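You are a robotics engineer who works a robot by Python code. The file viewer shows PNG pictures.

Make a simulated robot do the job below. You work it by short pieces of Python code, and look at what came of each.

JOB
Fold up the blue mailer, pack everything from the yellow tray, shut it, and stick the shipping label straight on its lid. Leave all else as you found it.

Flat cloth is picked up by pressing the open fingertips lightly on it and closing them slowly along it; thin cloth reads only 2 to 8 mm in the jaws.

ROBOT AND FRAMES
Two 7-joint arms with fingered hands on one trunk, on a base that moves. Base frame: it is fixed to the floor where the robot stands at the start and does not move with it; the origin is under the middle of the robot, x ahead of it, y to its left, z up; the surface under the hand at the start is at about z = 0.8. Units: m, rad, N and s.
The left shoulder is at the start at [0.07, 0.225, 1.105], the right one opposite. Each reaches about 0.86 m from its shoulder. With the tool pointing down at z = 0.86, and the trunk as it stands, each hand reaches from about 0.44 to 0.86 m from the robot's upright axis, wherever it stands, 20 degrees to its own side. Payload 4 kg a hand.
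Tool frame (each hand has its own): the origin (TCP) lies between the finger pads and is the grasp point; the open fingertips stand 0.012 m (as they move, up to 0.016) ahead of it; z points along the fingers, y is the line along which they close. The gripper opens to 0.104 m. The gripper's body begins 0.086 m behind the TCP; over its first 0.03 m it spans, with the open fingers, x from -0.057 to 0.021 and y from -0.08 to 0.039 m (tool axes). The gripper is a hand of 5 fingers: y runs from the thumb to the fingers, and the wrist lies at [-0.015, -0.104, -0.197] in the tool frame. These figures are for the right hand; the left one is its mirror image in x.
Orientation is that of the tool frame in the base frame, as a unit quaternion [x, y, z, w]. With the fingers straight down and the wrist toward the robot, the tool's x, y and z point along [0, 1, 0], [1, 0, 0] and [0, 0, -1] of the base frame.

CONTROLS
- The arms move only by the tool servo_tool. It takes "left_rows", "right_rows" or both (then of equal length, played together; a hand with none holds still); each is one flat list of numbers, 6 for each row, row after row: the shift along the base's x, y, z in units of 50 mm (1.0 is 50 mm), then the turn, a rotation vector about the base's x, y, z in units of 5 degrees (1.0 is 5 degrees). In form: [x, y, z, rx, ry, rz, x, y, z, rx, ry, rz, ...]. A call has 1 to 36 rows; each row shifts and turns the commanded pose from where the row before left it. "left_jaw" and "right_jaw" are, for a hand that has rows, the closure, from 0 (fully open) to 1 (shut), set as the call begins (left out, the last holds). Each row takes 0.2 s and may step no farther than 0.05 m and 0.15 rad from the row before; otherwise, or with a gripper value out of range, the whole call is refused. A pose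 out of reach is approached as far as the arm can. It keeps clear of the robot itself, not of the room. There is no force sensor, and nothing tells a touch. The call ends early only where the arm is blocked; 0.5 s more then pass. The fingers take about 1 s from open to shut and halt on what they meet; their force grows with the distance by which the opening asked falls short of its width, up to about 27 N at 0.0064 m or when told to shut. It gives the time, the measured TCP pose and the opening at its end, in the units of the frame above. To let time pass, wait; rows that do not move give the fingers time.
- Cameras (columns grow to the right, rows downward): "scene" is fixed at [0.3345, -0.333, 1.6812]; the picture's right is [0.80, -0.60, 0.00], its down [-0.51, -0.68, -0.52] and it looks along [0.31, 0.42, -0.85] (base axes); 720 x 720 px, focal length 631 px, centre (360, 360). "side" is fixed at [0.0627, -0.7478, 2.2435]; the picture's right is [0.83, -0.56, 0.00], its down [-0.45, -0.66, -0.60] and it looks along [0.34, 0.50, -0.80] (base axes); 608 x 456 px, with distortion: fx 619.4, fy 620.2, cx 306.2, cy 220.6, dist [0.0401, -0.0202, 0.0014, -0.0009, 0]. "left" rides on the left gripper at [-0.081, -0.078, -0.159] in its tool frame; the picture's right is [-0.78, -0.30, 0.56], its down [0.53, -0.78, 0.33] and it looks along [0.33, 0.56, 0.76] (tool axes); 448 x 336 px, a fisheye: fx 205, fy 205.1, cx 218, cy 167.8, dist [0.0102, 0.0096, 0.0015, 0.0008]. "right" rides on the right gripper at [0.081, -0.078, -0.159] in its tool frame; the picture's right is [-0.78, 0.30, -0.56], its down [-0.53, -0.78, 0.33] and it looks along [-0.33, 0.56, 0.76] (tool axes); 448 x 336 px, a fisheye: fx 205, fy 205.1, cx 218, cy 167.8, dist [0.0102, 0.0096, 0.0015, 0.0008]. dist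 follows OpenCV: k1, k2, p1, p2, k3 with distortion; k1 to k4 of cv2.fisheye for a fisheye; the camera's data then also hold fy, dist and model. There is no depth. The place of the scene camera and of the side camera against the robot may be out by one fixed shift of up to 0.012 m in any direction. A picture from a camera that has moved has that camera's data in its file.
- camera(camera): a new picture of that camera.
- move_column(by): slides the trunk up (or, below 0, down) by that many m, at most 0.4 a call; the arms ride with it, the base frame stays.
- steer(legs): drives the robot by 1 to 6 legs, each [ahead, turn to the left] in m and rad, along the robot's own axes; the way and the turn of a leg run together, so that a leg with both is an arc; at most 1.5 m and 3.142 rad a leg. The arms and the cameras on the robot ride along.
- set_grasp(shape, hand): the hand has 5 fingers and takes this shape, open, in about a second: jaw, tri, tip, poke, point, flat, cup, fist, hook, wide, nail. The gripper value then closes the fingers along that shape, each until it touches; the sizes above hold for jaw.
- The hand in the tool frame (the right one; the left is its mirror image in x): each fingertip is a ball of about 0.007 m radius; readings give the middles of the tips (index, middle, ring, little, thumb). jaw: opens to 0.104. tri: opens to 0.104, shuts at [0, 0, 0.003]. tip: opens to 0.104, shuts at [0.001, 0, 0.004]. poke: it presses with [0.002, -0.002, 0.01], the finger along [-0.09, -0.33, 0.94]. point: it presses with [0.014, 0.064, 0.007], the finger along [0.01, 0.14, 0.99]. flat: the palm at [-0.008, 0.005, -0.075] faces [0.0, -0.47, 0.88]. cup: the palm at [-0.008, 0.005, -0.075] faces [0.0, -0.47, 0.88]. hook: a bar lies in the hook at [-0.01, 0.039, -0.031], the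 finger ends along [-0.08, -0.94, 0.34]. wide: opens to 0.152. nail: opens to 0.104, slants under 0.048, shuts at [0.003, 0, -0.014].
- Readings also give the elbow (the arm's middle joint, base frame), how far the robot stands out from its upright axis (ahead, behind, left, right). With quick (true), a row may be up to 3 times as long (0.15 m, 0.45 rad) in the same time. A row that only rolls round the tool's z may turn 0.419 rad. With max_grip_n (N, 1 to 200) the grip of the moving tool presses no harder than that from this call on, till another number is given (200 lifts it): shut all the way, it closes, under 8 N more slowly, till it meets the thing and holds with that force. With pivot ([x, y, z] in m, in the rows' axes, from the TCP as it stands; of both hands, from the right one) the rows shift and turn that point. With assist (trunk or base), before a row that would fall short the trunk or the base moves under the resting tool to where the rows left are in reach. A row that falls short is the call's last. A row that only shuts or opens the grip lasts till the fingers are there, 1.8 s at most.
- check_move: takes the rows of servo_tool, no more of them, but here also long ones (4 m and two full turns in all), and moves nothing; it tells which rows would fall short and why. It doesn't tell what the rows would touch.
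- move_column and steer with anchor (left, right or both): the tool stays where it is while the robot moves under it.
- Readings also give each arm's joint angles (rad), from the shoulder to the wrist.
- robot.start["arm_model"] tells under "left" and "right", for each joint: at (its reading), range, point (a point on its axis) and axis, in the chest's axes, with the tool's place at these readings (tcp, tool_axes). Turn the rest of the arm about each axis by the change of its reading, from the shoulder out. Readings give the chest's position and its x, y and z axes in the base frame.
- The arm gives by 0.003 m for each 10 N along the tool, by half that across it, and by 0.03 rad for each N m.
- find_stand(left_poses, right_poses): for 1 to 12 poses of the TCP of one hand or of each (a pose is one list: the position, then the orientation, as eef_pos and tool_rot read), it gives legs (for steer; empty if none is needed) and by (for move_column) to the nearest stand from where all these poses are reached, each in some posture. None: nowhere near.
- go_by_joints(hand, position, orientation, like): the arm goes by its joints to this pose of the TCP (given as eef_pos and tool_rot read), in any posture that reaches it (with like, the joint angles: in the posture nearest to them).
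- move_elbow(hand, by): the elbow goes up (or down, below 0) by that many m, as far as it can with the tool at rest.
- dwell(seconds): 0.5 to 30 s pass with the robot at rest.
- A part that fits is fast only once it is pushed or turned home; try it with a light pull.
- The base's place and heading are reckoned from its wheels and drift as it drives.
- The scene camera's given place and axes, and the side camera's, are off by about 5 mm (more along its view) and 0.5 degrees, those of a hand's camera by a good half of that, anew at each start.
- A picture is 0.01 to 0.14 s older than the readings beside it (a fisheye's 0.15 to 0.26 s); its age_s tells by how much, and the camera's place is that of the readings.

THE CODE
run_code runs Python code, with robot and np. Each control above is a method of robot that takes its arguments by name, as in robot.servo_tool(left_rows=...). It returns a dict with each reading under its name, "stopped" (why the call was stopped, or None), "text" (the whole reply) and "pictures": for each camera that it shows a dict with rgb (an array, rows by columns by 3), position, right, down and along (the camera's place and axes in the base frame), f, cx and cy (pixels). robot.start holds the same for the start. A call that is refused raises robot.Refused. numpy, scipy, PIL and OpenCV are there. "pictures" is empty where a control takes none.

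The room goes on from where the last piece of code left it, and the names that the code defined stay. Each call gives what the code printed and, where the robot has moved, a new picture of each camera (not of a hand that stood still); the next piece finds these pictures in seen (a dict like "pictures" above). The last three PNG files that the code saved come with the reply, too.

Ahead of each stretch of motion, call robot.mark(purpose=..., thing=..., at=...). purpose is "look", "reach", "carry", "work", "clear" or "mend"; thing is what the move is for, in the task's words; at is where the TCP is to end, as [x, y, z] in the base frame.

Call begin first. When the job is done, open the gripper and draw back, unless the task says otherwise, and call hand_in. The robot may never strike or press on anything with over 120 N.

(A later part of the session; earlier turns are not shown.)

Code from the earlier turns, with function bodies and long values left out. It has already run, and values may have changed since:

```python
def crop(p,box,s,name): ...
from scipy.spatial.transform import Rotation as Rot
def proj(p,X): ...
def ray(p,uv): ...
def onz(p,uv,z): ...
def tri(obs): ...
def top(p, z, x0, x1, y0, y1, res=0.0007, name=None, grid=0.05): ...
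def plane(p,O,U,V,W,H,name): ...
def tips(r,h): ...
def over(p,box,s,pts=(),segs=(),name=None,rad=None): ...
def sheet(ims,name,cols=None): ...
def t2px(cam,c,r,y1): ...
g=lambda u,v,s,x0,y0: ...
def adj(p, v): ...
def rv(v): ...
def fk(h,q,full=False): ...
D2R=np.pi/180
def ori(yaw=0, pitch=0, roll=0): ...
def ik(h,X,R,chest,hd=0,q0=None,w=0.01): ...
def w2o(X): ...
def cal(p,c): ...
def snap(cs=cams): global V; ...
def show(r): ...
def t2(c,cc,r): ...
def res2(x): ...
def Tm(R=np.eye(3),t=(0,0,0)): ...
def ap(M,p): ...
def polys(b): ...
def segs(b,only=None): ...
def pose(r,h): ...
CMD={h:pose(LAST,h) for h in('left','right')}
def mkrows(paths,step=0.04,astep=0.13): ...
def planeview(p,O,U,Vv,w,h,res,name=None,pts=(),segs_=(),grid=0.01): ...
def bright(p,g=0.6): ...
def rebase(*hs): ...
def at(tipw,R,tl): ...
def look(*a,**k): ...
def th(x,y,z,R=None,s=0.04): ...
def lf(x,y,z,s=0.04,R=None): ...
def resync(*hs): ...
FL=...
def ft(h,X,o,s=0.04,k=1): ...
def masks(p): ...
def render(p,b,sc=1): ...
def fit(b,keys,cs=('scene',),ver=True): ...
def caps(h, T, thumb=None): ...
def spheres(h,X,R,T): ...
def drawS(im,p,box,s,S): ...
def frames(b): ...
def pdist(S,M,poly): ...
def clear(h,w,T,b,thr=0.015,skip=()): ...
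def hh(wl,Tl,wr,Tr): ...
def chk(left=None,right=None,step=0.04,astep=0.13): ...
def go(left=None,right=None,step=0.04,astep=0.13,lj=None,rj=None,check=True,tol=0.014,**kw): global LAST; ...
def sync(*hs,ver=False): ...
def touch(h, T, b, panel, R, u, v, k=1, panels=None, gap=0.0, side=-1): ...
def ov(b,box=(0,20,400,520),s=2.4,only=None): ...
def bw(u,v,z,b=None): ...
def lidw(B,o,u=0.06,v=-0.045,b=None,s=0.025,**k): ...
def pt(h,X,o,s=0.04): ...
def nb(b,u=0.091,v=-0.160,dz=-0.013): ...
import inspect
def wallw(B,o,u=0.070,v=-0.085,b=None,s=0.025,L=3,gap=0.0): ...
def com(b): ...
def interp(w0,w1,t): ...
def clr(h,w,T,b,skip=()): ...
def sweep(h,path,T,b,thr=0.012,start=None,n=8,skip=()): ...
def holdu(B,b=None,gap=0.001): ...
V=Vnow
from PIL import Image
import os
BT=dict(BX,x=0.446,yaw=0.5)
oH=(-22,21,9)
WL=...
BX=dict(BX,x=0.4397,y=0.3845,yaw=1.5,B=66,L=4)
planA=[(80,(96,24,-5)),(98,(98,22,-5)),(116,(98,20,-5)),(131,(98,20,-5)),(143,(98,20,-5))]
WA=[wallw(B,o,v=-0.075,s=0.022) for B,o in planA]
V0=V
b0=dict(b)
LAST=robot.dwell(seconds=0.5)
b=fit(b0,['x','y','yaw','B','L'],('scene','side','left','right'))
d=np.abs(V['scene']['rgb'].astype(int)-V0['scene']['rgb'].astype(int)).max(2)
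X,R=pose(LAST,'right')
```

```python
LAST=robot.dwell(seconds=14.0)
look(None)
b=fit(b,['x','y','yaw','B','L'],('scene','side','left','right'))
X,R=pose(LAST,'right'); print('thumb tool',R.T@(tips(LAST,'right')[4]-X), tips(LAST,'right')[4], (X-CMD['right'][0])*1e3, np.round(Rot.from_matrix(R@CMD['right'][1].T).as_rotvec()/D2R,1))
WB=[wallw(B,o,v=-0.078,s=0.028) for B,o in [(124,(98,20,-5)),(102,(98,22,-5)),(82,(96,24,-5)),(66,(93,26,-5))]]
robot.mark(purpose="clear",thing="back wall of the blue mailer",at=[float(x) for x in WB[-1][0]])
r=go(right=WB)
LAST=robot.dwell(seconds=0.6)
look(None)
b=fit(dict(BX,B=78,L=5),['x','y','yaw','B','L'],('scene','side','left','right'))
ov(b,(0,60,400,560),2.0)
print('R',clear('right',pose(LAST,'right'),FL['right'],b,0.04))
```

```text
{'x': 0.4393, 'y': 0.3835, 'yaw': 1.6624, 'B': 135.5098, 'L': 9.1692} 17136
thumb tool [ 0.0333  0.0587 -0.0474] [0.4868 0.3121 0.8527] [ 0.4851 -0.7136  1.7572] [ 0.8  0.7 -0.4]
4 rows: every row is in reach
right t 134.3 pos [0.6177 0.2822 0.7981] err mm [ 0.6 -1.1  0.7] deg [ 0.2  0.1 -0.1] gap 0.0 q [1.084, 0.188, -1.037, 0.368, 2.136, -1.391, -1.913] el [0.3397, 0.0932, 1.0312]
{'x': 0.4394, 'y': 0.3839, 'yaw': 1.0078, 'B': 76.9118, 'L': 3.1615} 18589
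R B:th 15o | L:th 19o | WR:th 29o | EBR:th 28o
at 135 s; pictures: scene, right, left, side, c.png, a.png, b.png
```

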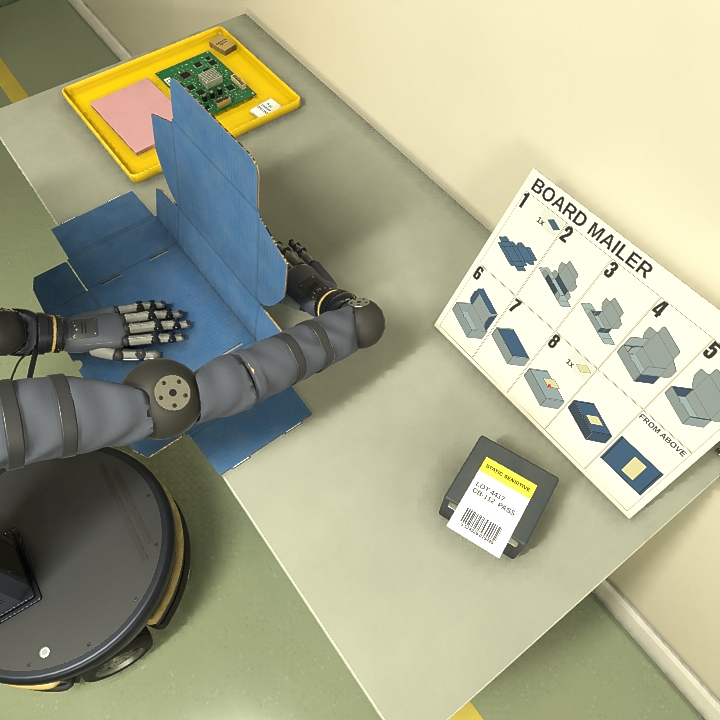

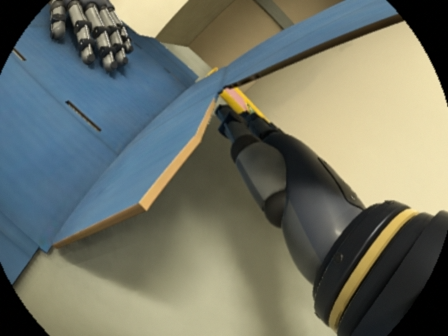

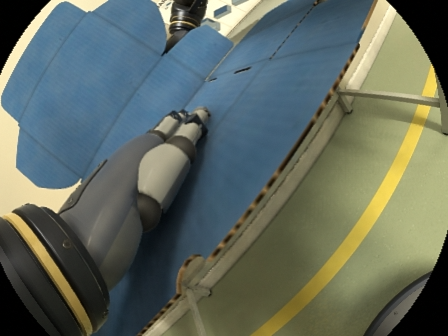

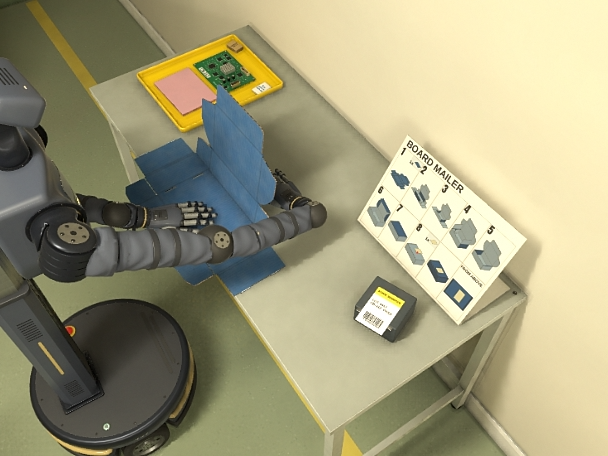

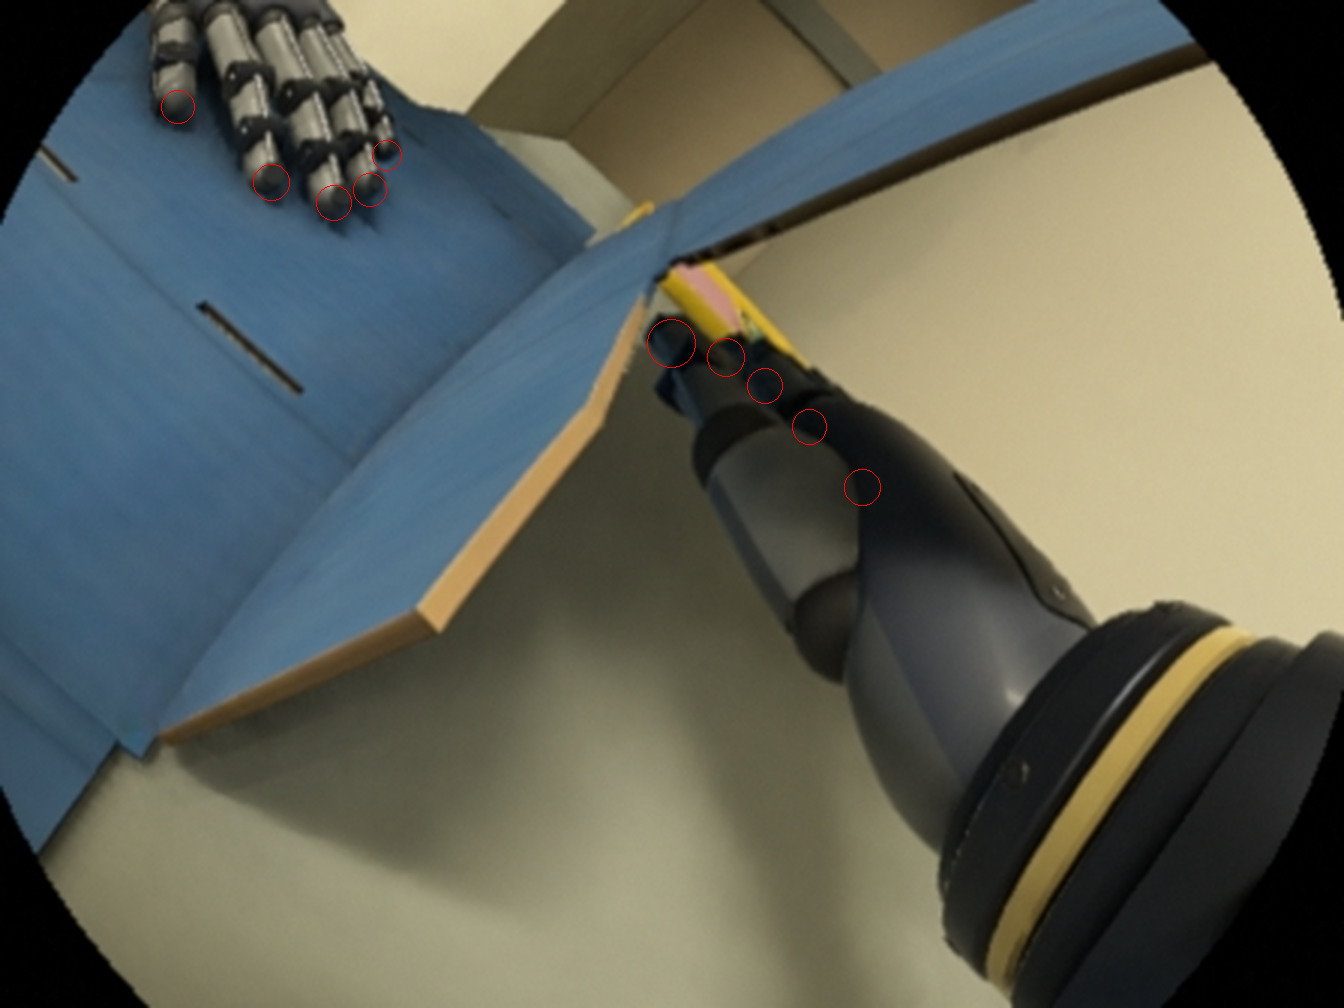

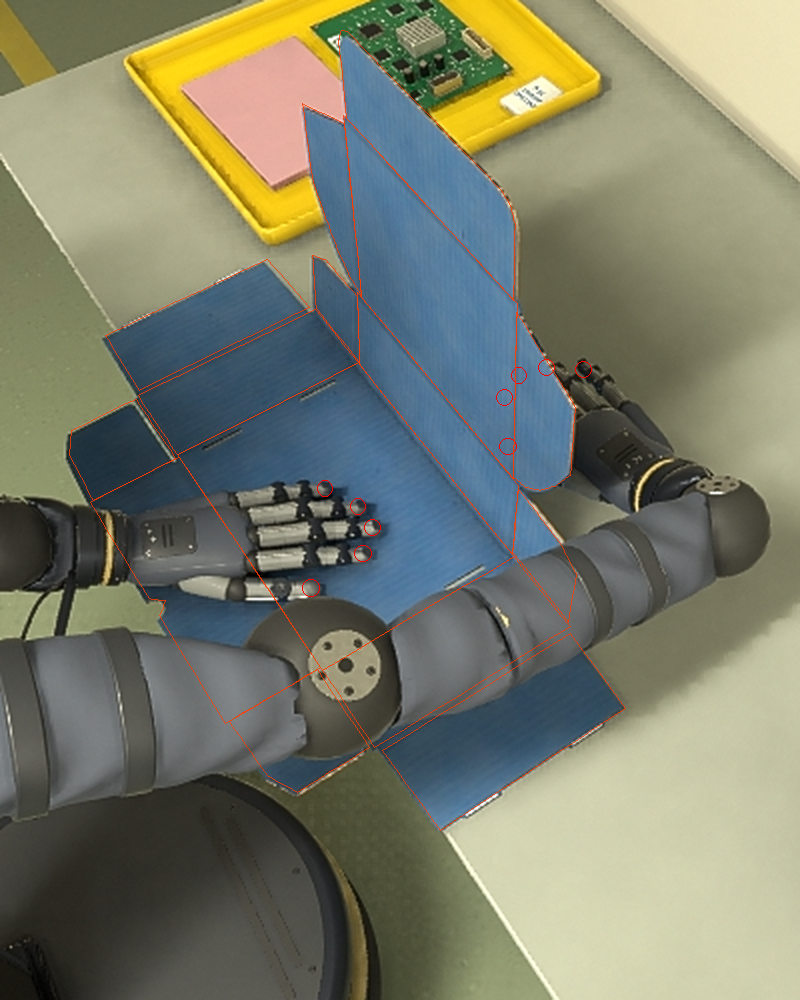

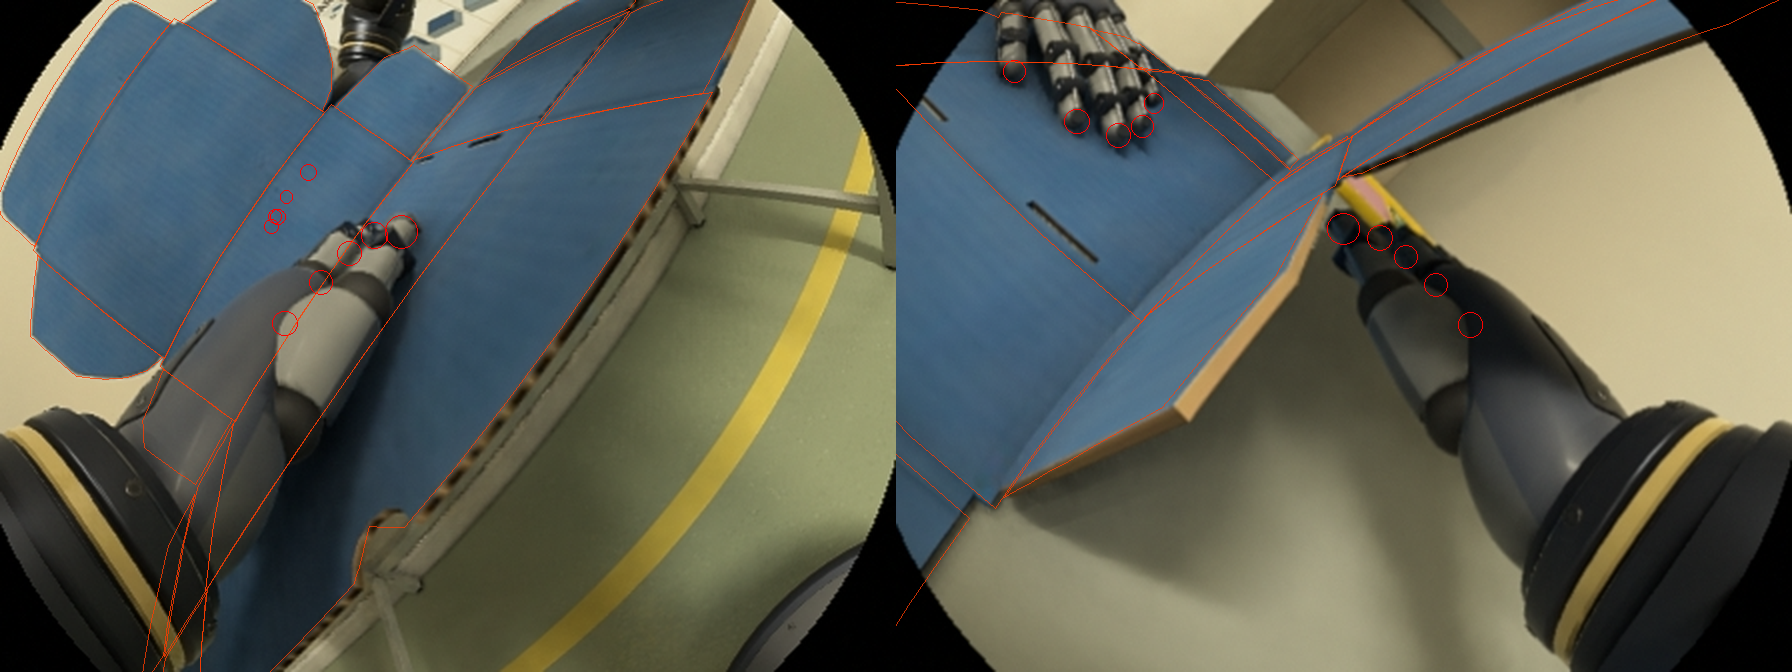

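```python
BX=dict(BX,x=0.4395,y=0.384,yaw=1.5,B=76.5,L=3.5)
def hand(h,yaw,slope,roll=0):
    R=ori(yaw,35-slope); f=R@np.array([0,np.cos(35*D2R),np.sin(35*D2R)])
    return rv(f*roll*D2R*(1 if h=='right' else -1))@R
def earw(h,name,th,wall,o,u=0.045,r=0.06,b=None,s=0.025,gap=0.0):
    b=dict(b or BX); b[name]=th; b[name[1]]=wall; sg=-1 if name[2]=='R' else 1
    return touch(h,FL[h],b,name,hand(h,o[0]+b['yaw'],*o[1:]),u*(1 if name[1]=='B' else -1),sg*r,gap=gap)+(s,),b
plan=[(0,76.5,(82,14,85),0.012),(25,82,(80,14,85),0),(55,83,(76,14,85),0),(85,78,(70,14,85),0),(112,73,(66,14,85),0),(135,69,(64,14,85),0)]
E=[earw('right','EBR',th,wl,o,u=0.05,gap=g) for th,wl,o,g in plan]
WE=[e[0] for e in E]; BE=[e[1] for e in E]
pre=[ft('right',(0.60,0.27,0.862),hand('right',90,12,40))]
sweep('right',pre+WE,FL['right'],[BX,BX]+BE,0.012)
for w in WE: print(np.round(w[0]+w[1]@FL['right'][1],3), hh(CMD['left'],FL['left'],w,FL['right']))
chk(right=pre+WE)
X,R=pose(LAST,'left'); print('left err',(X-CMD['left'][0])*1e3, np.round(Rot.from_matrix(R@CMD['left'][1].T).as_rotvec()/D2R,1)); print(np.round(tips(LAST,'left'),4))
print({k:v['range'] for k,v in robot.start['arm_model']['right'].items() if isinstance(v,dict) and 'range' in v} if isinstance(robot.start['arm_model']['right'],dict) else '')
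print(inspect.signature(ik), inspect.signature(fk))
```

```text
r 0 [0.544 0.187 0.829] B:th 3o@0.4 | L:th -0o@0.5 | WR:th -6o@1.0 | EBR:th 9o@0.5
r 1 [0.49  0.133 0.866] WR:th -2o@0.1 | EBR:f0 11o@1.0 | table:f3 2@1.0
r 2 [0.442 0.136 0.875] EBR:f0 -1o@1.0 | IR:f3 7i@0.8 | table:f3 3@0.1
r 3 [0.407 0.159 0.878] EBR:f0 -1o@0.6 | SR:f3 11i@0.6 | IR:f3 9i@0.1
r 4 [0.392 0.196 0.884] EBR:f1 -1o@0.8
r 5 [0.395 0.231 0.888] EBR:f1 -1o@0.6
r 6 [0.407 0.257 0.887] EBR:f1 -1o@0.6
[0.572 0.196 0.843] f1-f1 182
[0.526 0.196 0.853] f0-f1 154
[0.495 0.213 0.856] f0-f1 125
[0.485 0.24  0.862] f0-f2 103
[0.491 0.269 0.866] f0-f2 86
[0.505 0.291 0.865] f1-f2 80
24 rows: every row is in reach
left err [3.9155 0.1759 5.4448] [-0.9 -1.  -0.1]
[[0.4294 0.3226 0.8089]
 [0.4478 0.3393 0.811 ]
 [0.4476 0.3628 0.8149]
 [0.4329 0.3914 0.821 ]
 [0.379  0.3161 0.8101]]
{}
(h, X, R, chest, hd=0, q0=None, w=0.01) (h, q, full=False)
at 135 s; pictures: scene, side
```

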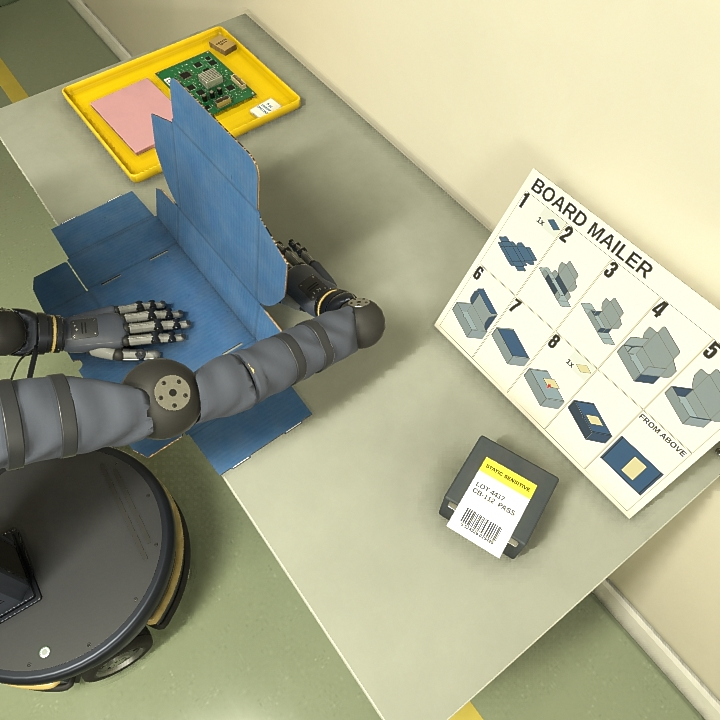

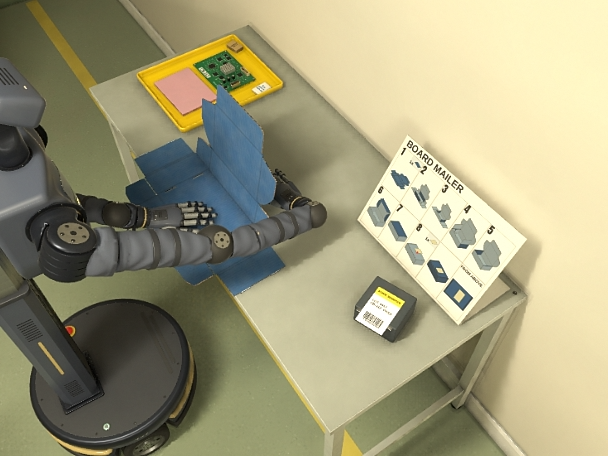

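```python
plan=[(0,76.5,(82,16,80),0.012,0.056),(25,82,(80,16,82),0,0.05),(55,83,(76,16,82),0,0.046),(85,78,(70,16,82),0,0.041),(112,73,(66,16,82),0,0.038),(135,69,(64,16,82),0,0.038)]
E=[earw('right','EBR',th,wl,o,u=u,gap=g,s=0.02) for th,wl,o,g,u in plan]
WE=[e[0] for e in E]; BE=[e[1] for e in E]; WE[0]=WE[0][:2]+(0.04,)
pre=[ft('right',(0.62,0.255,0.856),hand('right',89,13,25))]
sweep('right',pre+WE,FL['right'],[BX,BX]+BE,0.012)
robot.mark(purpose="work",thing="back right ear of the blue mailer",at=[float(x) for x in WE[-1][0]])
r=go(right=pre+WE)
look(None)
b=fit(dict(BX,B=72,EBR=120),['B','L','EBR'],('scene','side','left','right'))
ov(b,(100,150,400,450),3.2)
```

```text
r 0 [0.578 0.169 0.812] B:th 8o@0.5 | L:th 9o@0.5 | WR:th 9o@0.5 | EBR:th 9o@0.5
r 1 [0.493 0.132 0.867] EBR:f0 12o@1.0 | table:f3 10@1.0
r 2 [0.442 0.135 0.873] EBR:f0 -1o@1.0 | IR:f3 10i@0.9 | table:f3 10@0.1
r 3 [0.407 0.158 0.873] EBR:f0 -1o@0.6 | SR:f3 10i@1.0 | IR:f3 10i@0.6
r 4 [0.39  0.196 0.874] EBR:f1 -1o@0.9 | SR:f3 10i@0.1
r 5 [0.391 0.231 0.875] EBR:f1 -1o@0.6 | SR:f3 11i@0.1
r 6 [0.403 0.256 0.875] floor:f3 12i@1.0 | EBR:f1 -1o@0.6 | SR:f3 11i@1.0
26 rows: right hand would fall short: row 5 (row 5: joint 4 at its end (1 is at the shoulder); short by 0.012 m and 0.052 rad; another posture of the arm reaches the last pose; with assist the robot looks for a place from which the rows are in reach)
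Traceback (most recent call last):
  File "code81", line 7, in <module>
    r=go(right=pre+WE)
  File "code37", line 5, in go
    if check and not chk(left,right,step,astep): raise RuntimeError('would fall short')
                                                 ^^^^^^^^^^^^^^^^^^^^^^^^^^^^^^^^^^^^^^
RuntimeError: would fall short
at 135 s; pictures: scene, side
```

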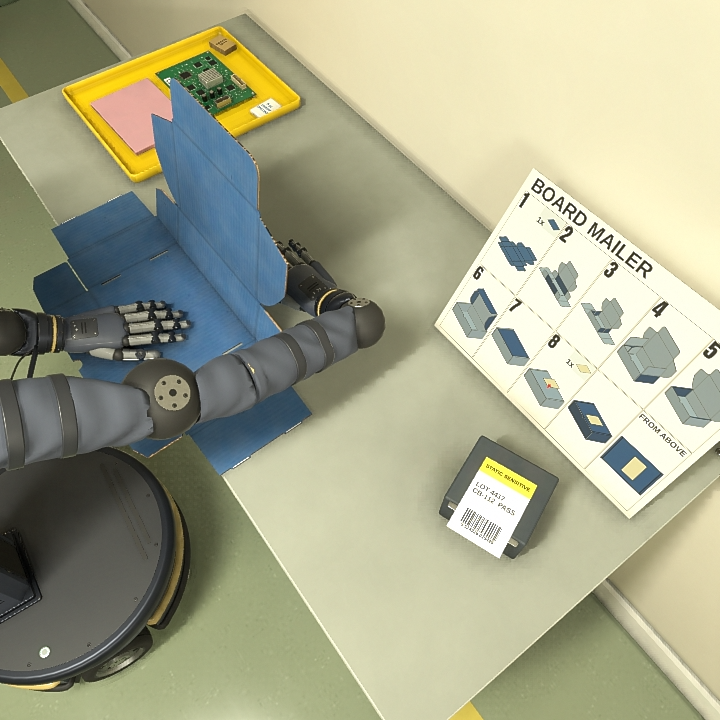

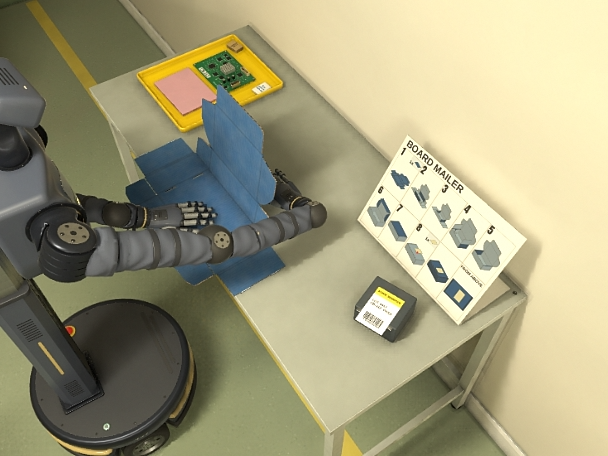

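```python
pre=[ft('right',(0.621,0.255,0.858),hand('right',83,17,25))]
sweep('right',pre+WE[:1],FL['right'],BX,0.015)
r=go(right=pre+WE)
look(None)
b=fit(dict(BX,B=72,EBR=120),['B','L','EBR'],('scene','side','left','right'))
ov(b,(100,150,400,450),3.2)
```

```text
r 0 [0.57  0.171 0.82 ] B:th 6o@0.5 | L:th 6o@0.5 | WR:th 5o@0.8 | EBR:th 8o@0.6
r 1 [0.493 0.132 0.867] WR:th 11o@0.1 | EBR:f0 12o@1.0 | table:f3 10@1.0
26 rows: every row is in reach
right t 140.6 pos [0.4104 0.25   0.8765] err mm [ 7.6 -6.4  1.9] deg [-0.8 -0.8 -2.4] gap 0.0959 q [0.641, 0.991, -1.089, 1.702, 2.428, -0.782, -0.11] el [0.1638, -0.1199, 1.023]
{'B': 119.6148, 'L': 51.792, 'EBR': 90.0956} 52013
at 141 s; pictures: scene, right, left, side, c.png, a.png, b.png
```

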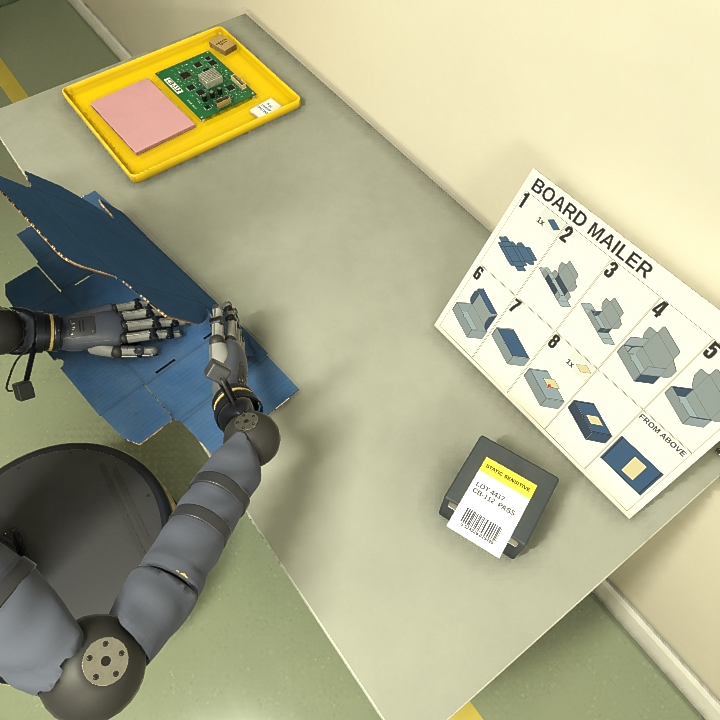

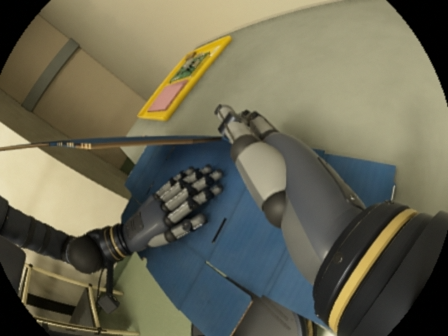

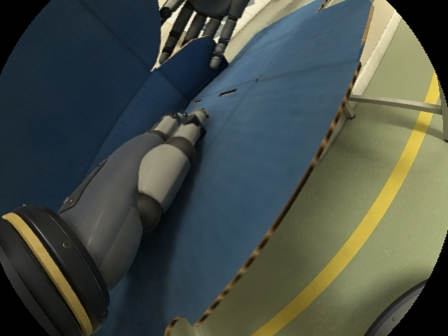

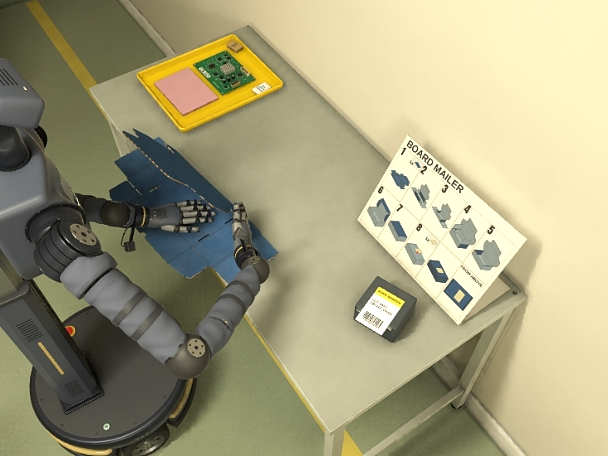

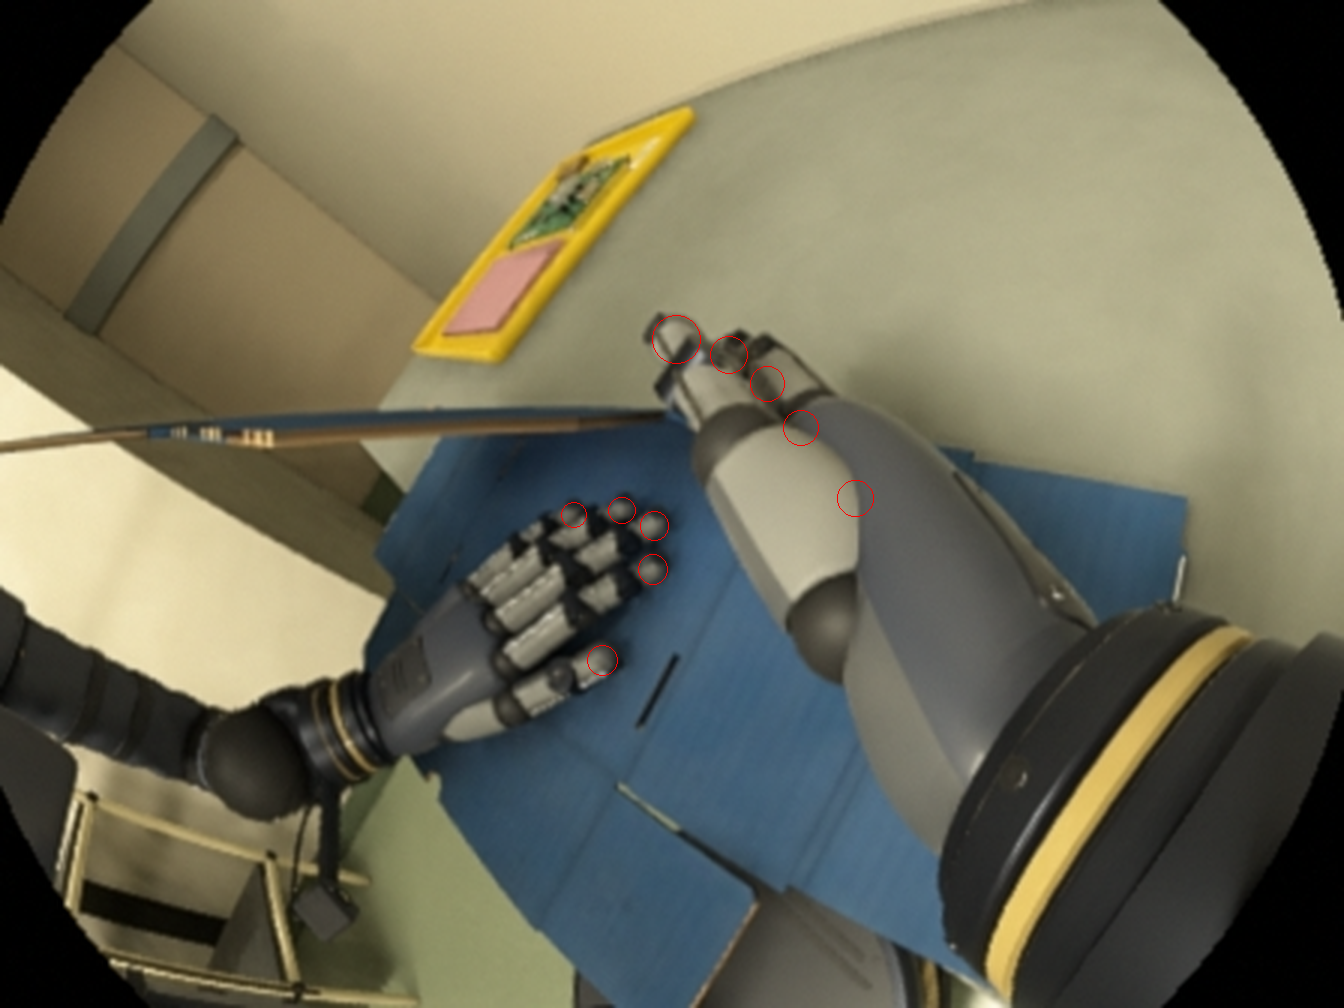

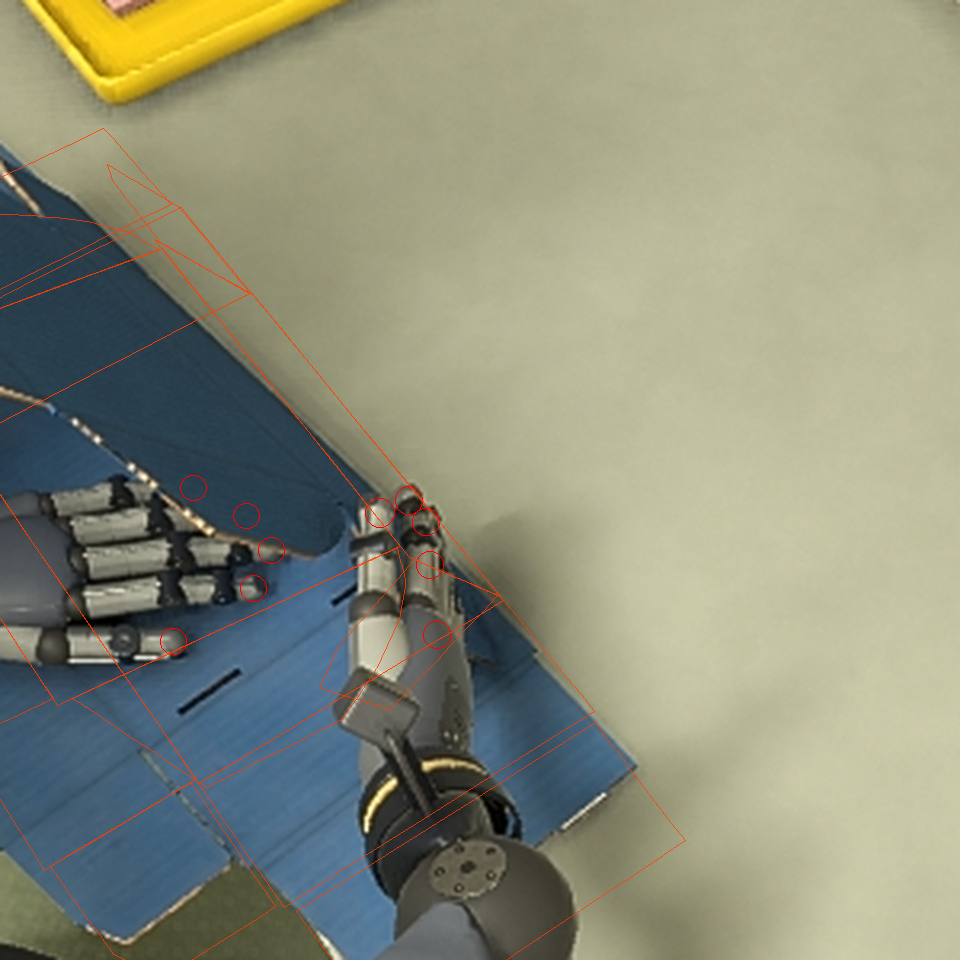

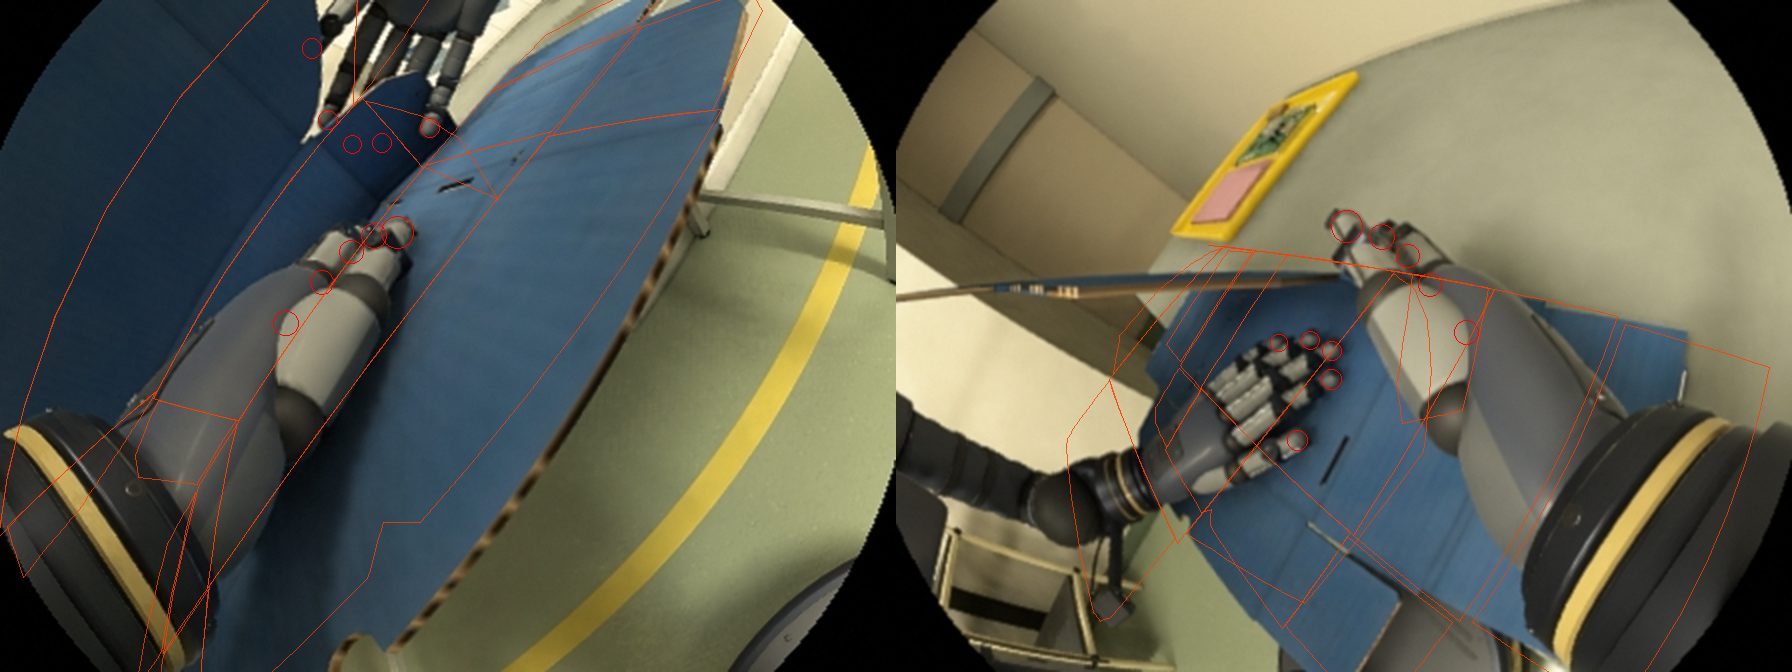

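```python
b=fit(dict(BX,x=0.405,y=0.415,yaw=7,B=125,L=5,EBR=5),['x','y','yaw','B','L'],('scene','side'))
b=fit(b,['x','y','yaw','B','L','EBR','tilt'],('scene','side','left','right'))
ov(b,(0,150,340,480),3.2)
print(np.round(tips(LAST,'right'),3)); print(np.round(tips(LAST,'left'),3))
M=np.linalg.inv(frames(b)['EBR']); print(np.round([ap(M,t) for t in tips(LAST,'right')],3))
X,R=pose(LAST,'left'); print('left err',(X-CMD['left'][0])*1e3, np.round(Rot.from_matrix(R@CMD['left'][1].T).as_rotvec()/D2R,1)); print(com(b))
Image.fromarray(V['left']['rgb'][0:140,130:330]).resize((1200,840),Image.BICUBIC).save('c.png')
```

```text
{'x': 0.4125, 'y': 0.4217, 'yaw': 7.4882, 'B': 122.2559, 'L': 0.6482} 9548
{'x': 0.4132, 'y': 0.4227, 'yaw': 7.9519, 'B': 123.1902, 'L': 1.1444, 'EBR': 5.9991, 'tilt': -2.3425} 26671
[[0.506 0.278 0.882]
 [0.512 0.28  0.857]
 [0.504 0.267 0.841]
 [0.489 0.24  0.823]
 [0.483 0.251 0.921]]
[[0.428 0.325 0.815]
 [0.447 0.34  0.817]
 [0.446 0.365 0.82 ]
 [0.431 0.393 0.825]
 [0.38  0.318 0.817]]
[[ 0.084 -0.021 -0.032]
 [ 0.059 -0.021 -0.025]
 [ 0.051 -0.035 -0.01 ]
 [ 0.045 -0.062  0.013]
 [ 0.131 -0.045 -0.032]]
left err [ 3.4155 -0.3241  9.5448] [-2.5 -1.7  0.3]
(array([0.4005, 0.4206, 0.8566]), np.float64(0.25488240000000006))
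at 141 s; pictures: a.png, b.png, c.png
```

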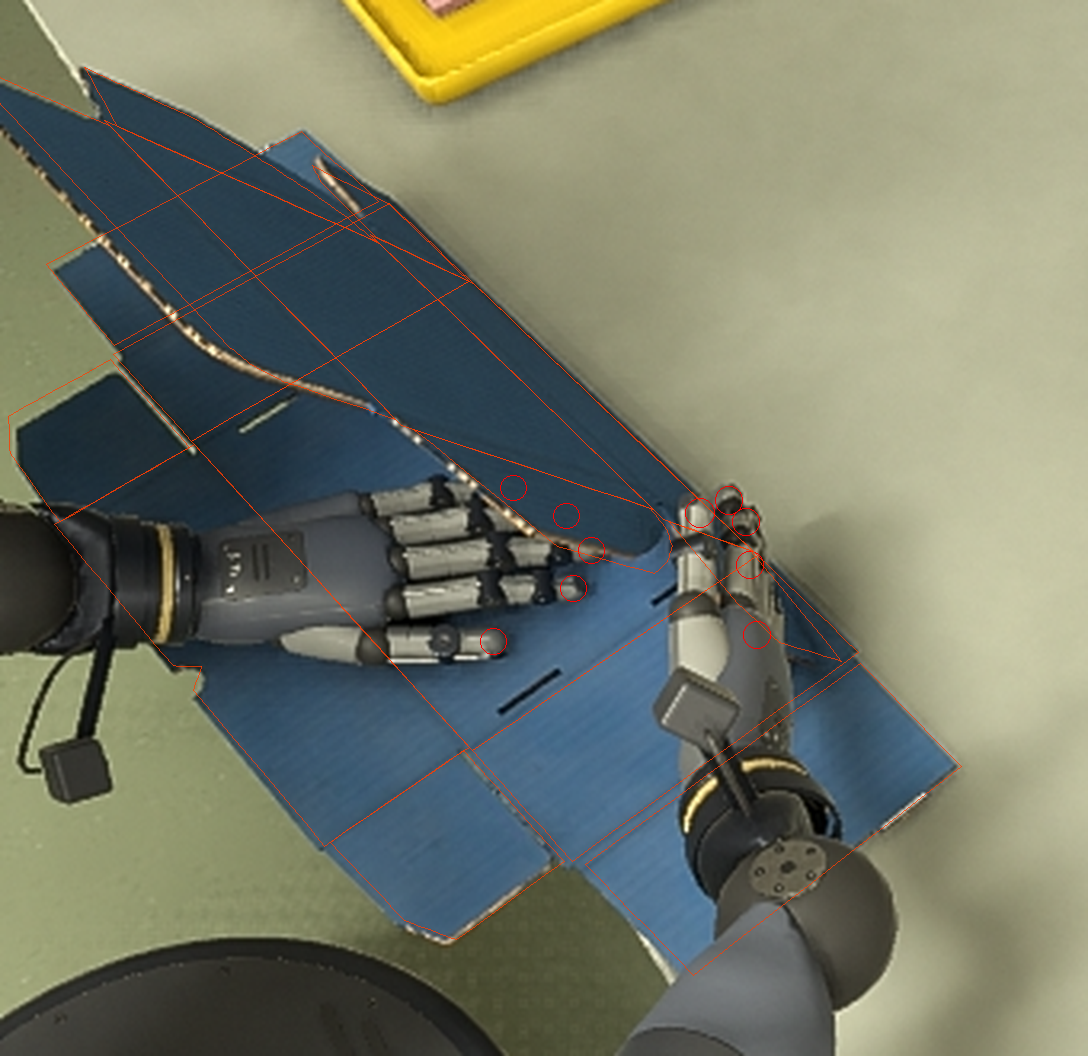

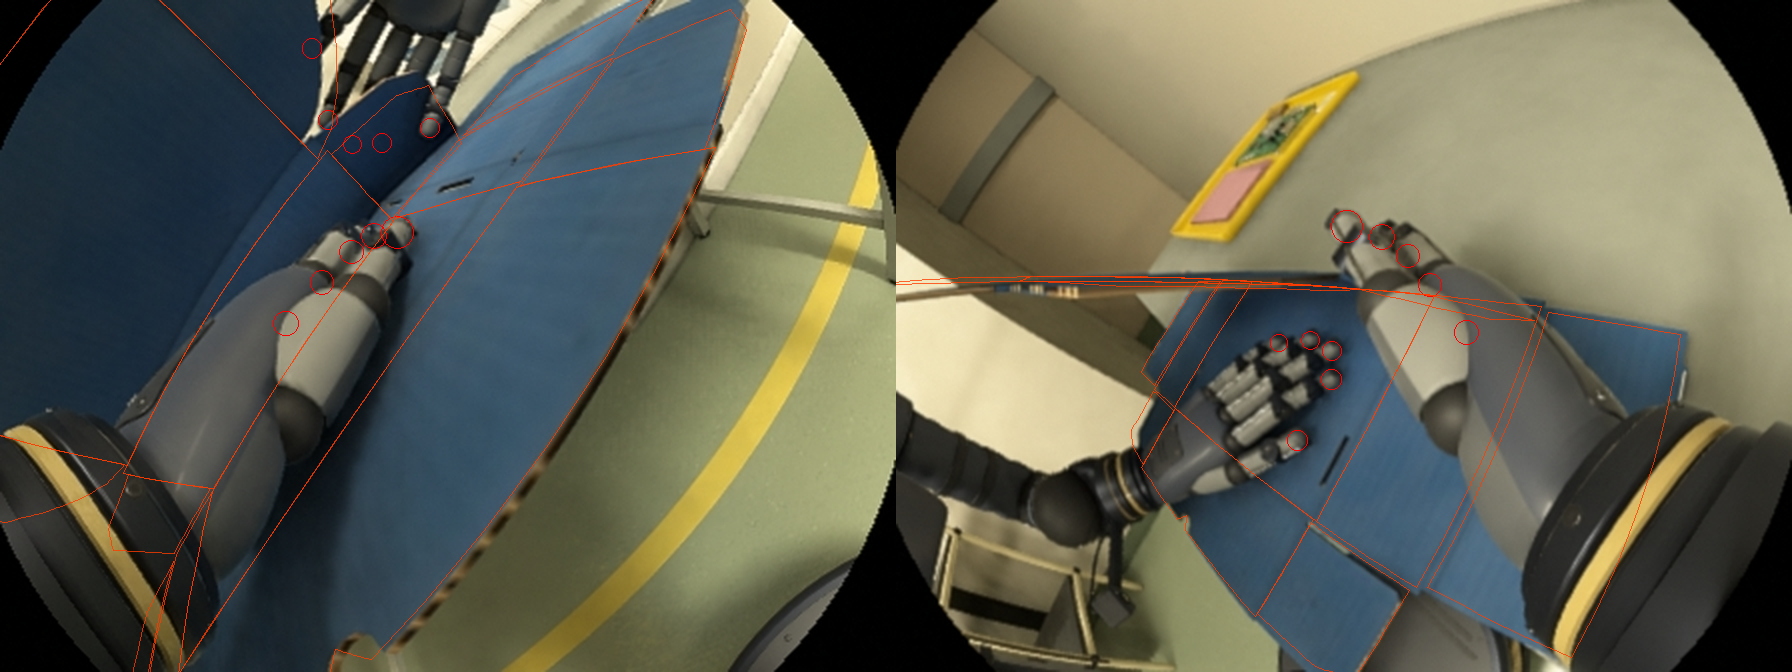

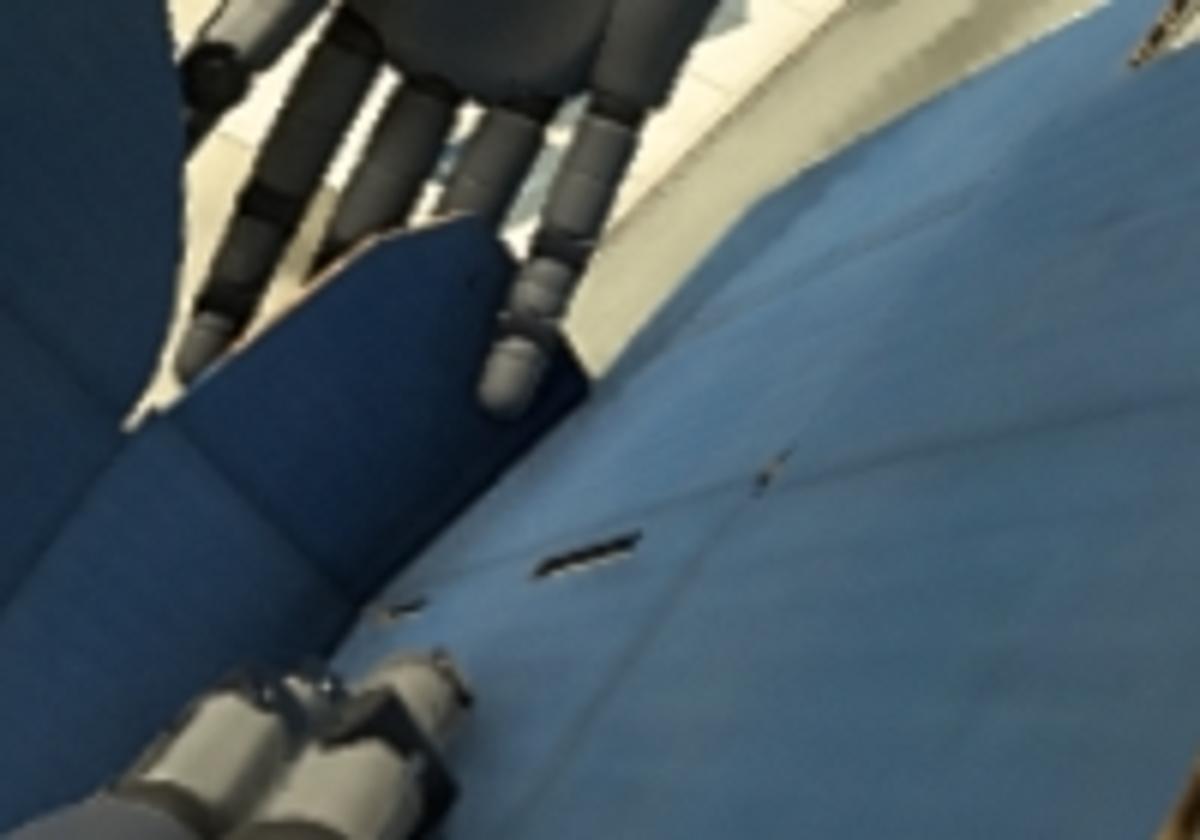

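```python
X,R=pose(LAST,'right'); Rc=CMD['right'][1]
W=[(X+np.array([0.008,-0.016,0.002]),R,0.012),(X+np.array([0.016,-0.036,0.003]),R,0.012),(X+np.array([0.045,-0.038,0.004]),rv([0,0,7*D2R])@R,0.015),(X+np.array([0.10,-0.045,0.002]),rv([0,0,16*D2R])@R,0.02)]
robot.mark(purpose="mend",thing="back right ear of the blue mailer (free the fingers)",at=[float(x) for x in W[-1][0]])
r=go(right=W)
LAST=robot.dwell(seconds=0.6)
look(None)
b=fit(dict(b,B=80,L=3,EBR=3,tilt=0),['x','y','yaw','B','L','EBR'],('scene','side','left','right'))
ov(b,(0,60,400,500),2.6)
X,R=pose(LAST,'left'); print('left err',(X-CMD['left'][0])*1e3, np.round(Rot.from_matrix(R@CMD['left'][1].T).as_rotvec()/D2R,1)); print('R',clear('right',pose(LAST,'right'),FL['right'],b,0.04))
```

```text
10 rows: every row is in reach
right t 143.3 pos [0.5104 0.2024 0.8767] err mm [ 0.  -2.6 -1.8] deg [-0.1  0.2 -0.2] gap 0.0959 q [0.953, 0.607, -1.1, 0.876, 2.395, -1.466, -0.286] el [0.2758, -0.0322, 1.0208]
{'x': 0.4283, 'y': 0.4132, 'yaw': 2.4487, 'B': 70.9703, 'L': 12.0028, 'EBR': 15.5793} 16469
left err [ 2.7155 -0.7241  5.6448] [-0.8 -0.7 -0.1]
R WR:th 17o | table:f3 19
at 144 s; pictures: scene, right, left, side, c.png, a.png, b.png
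```

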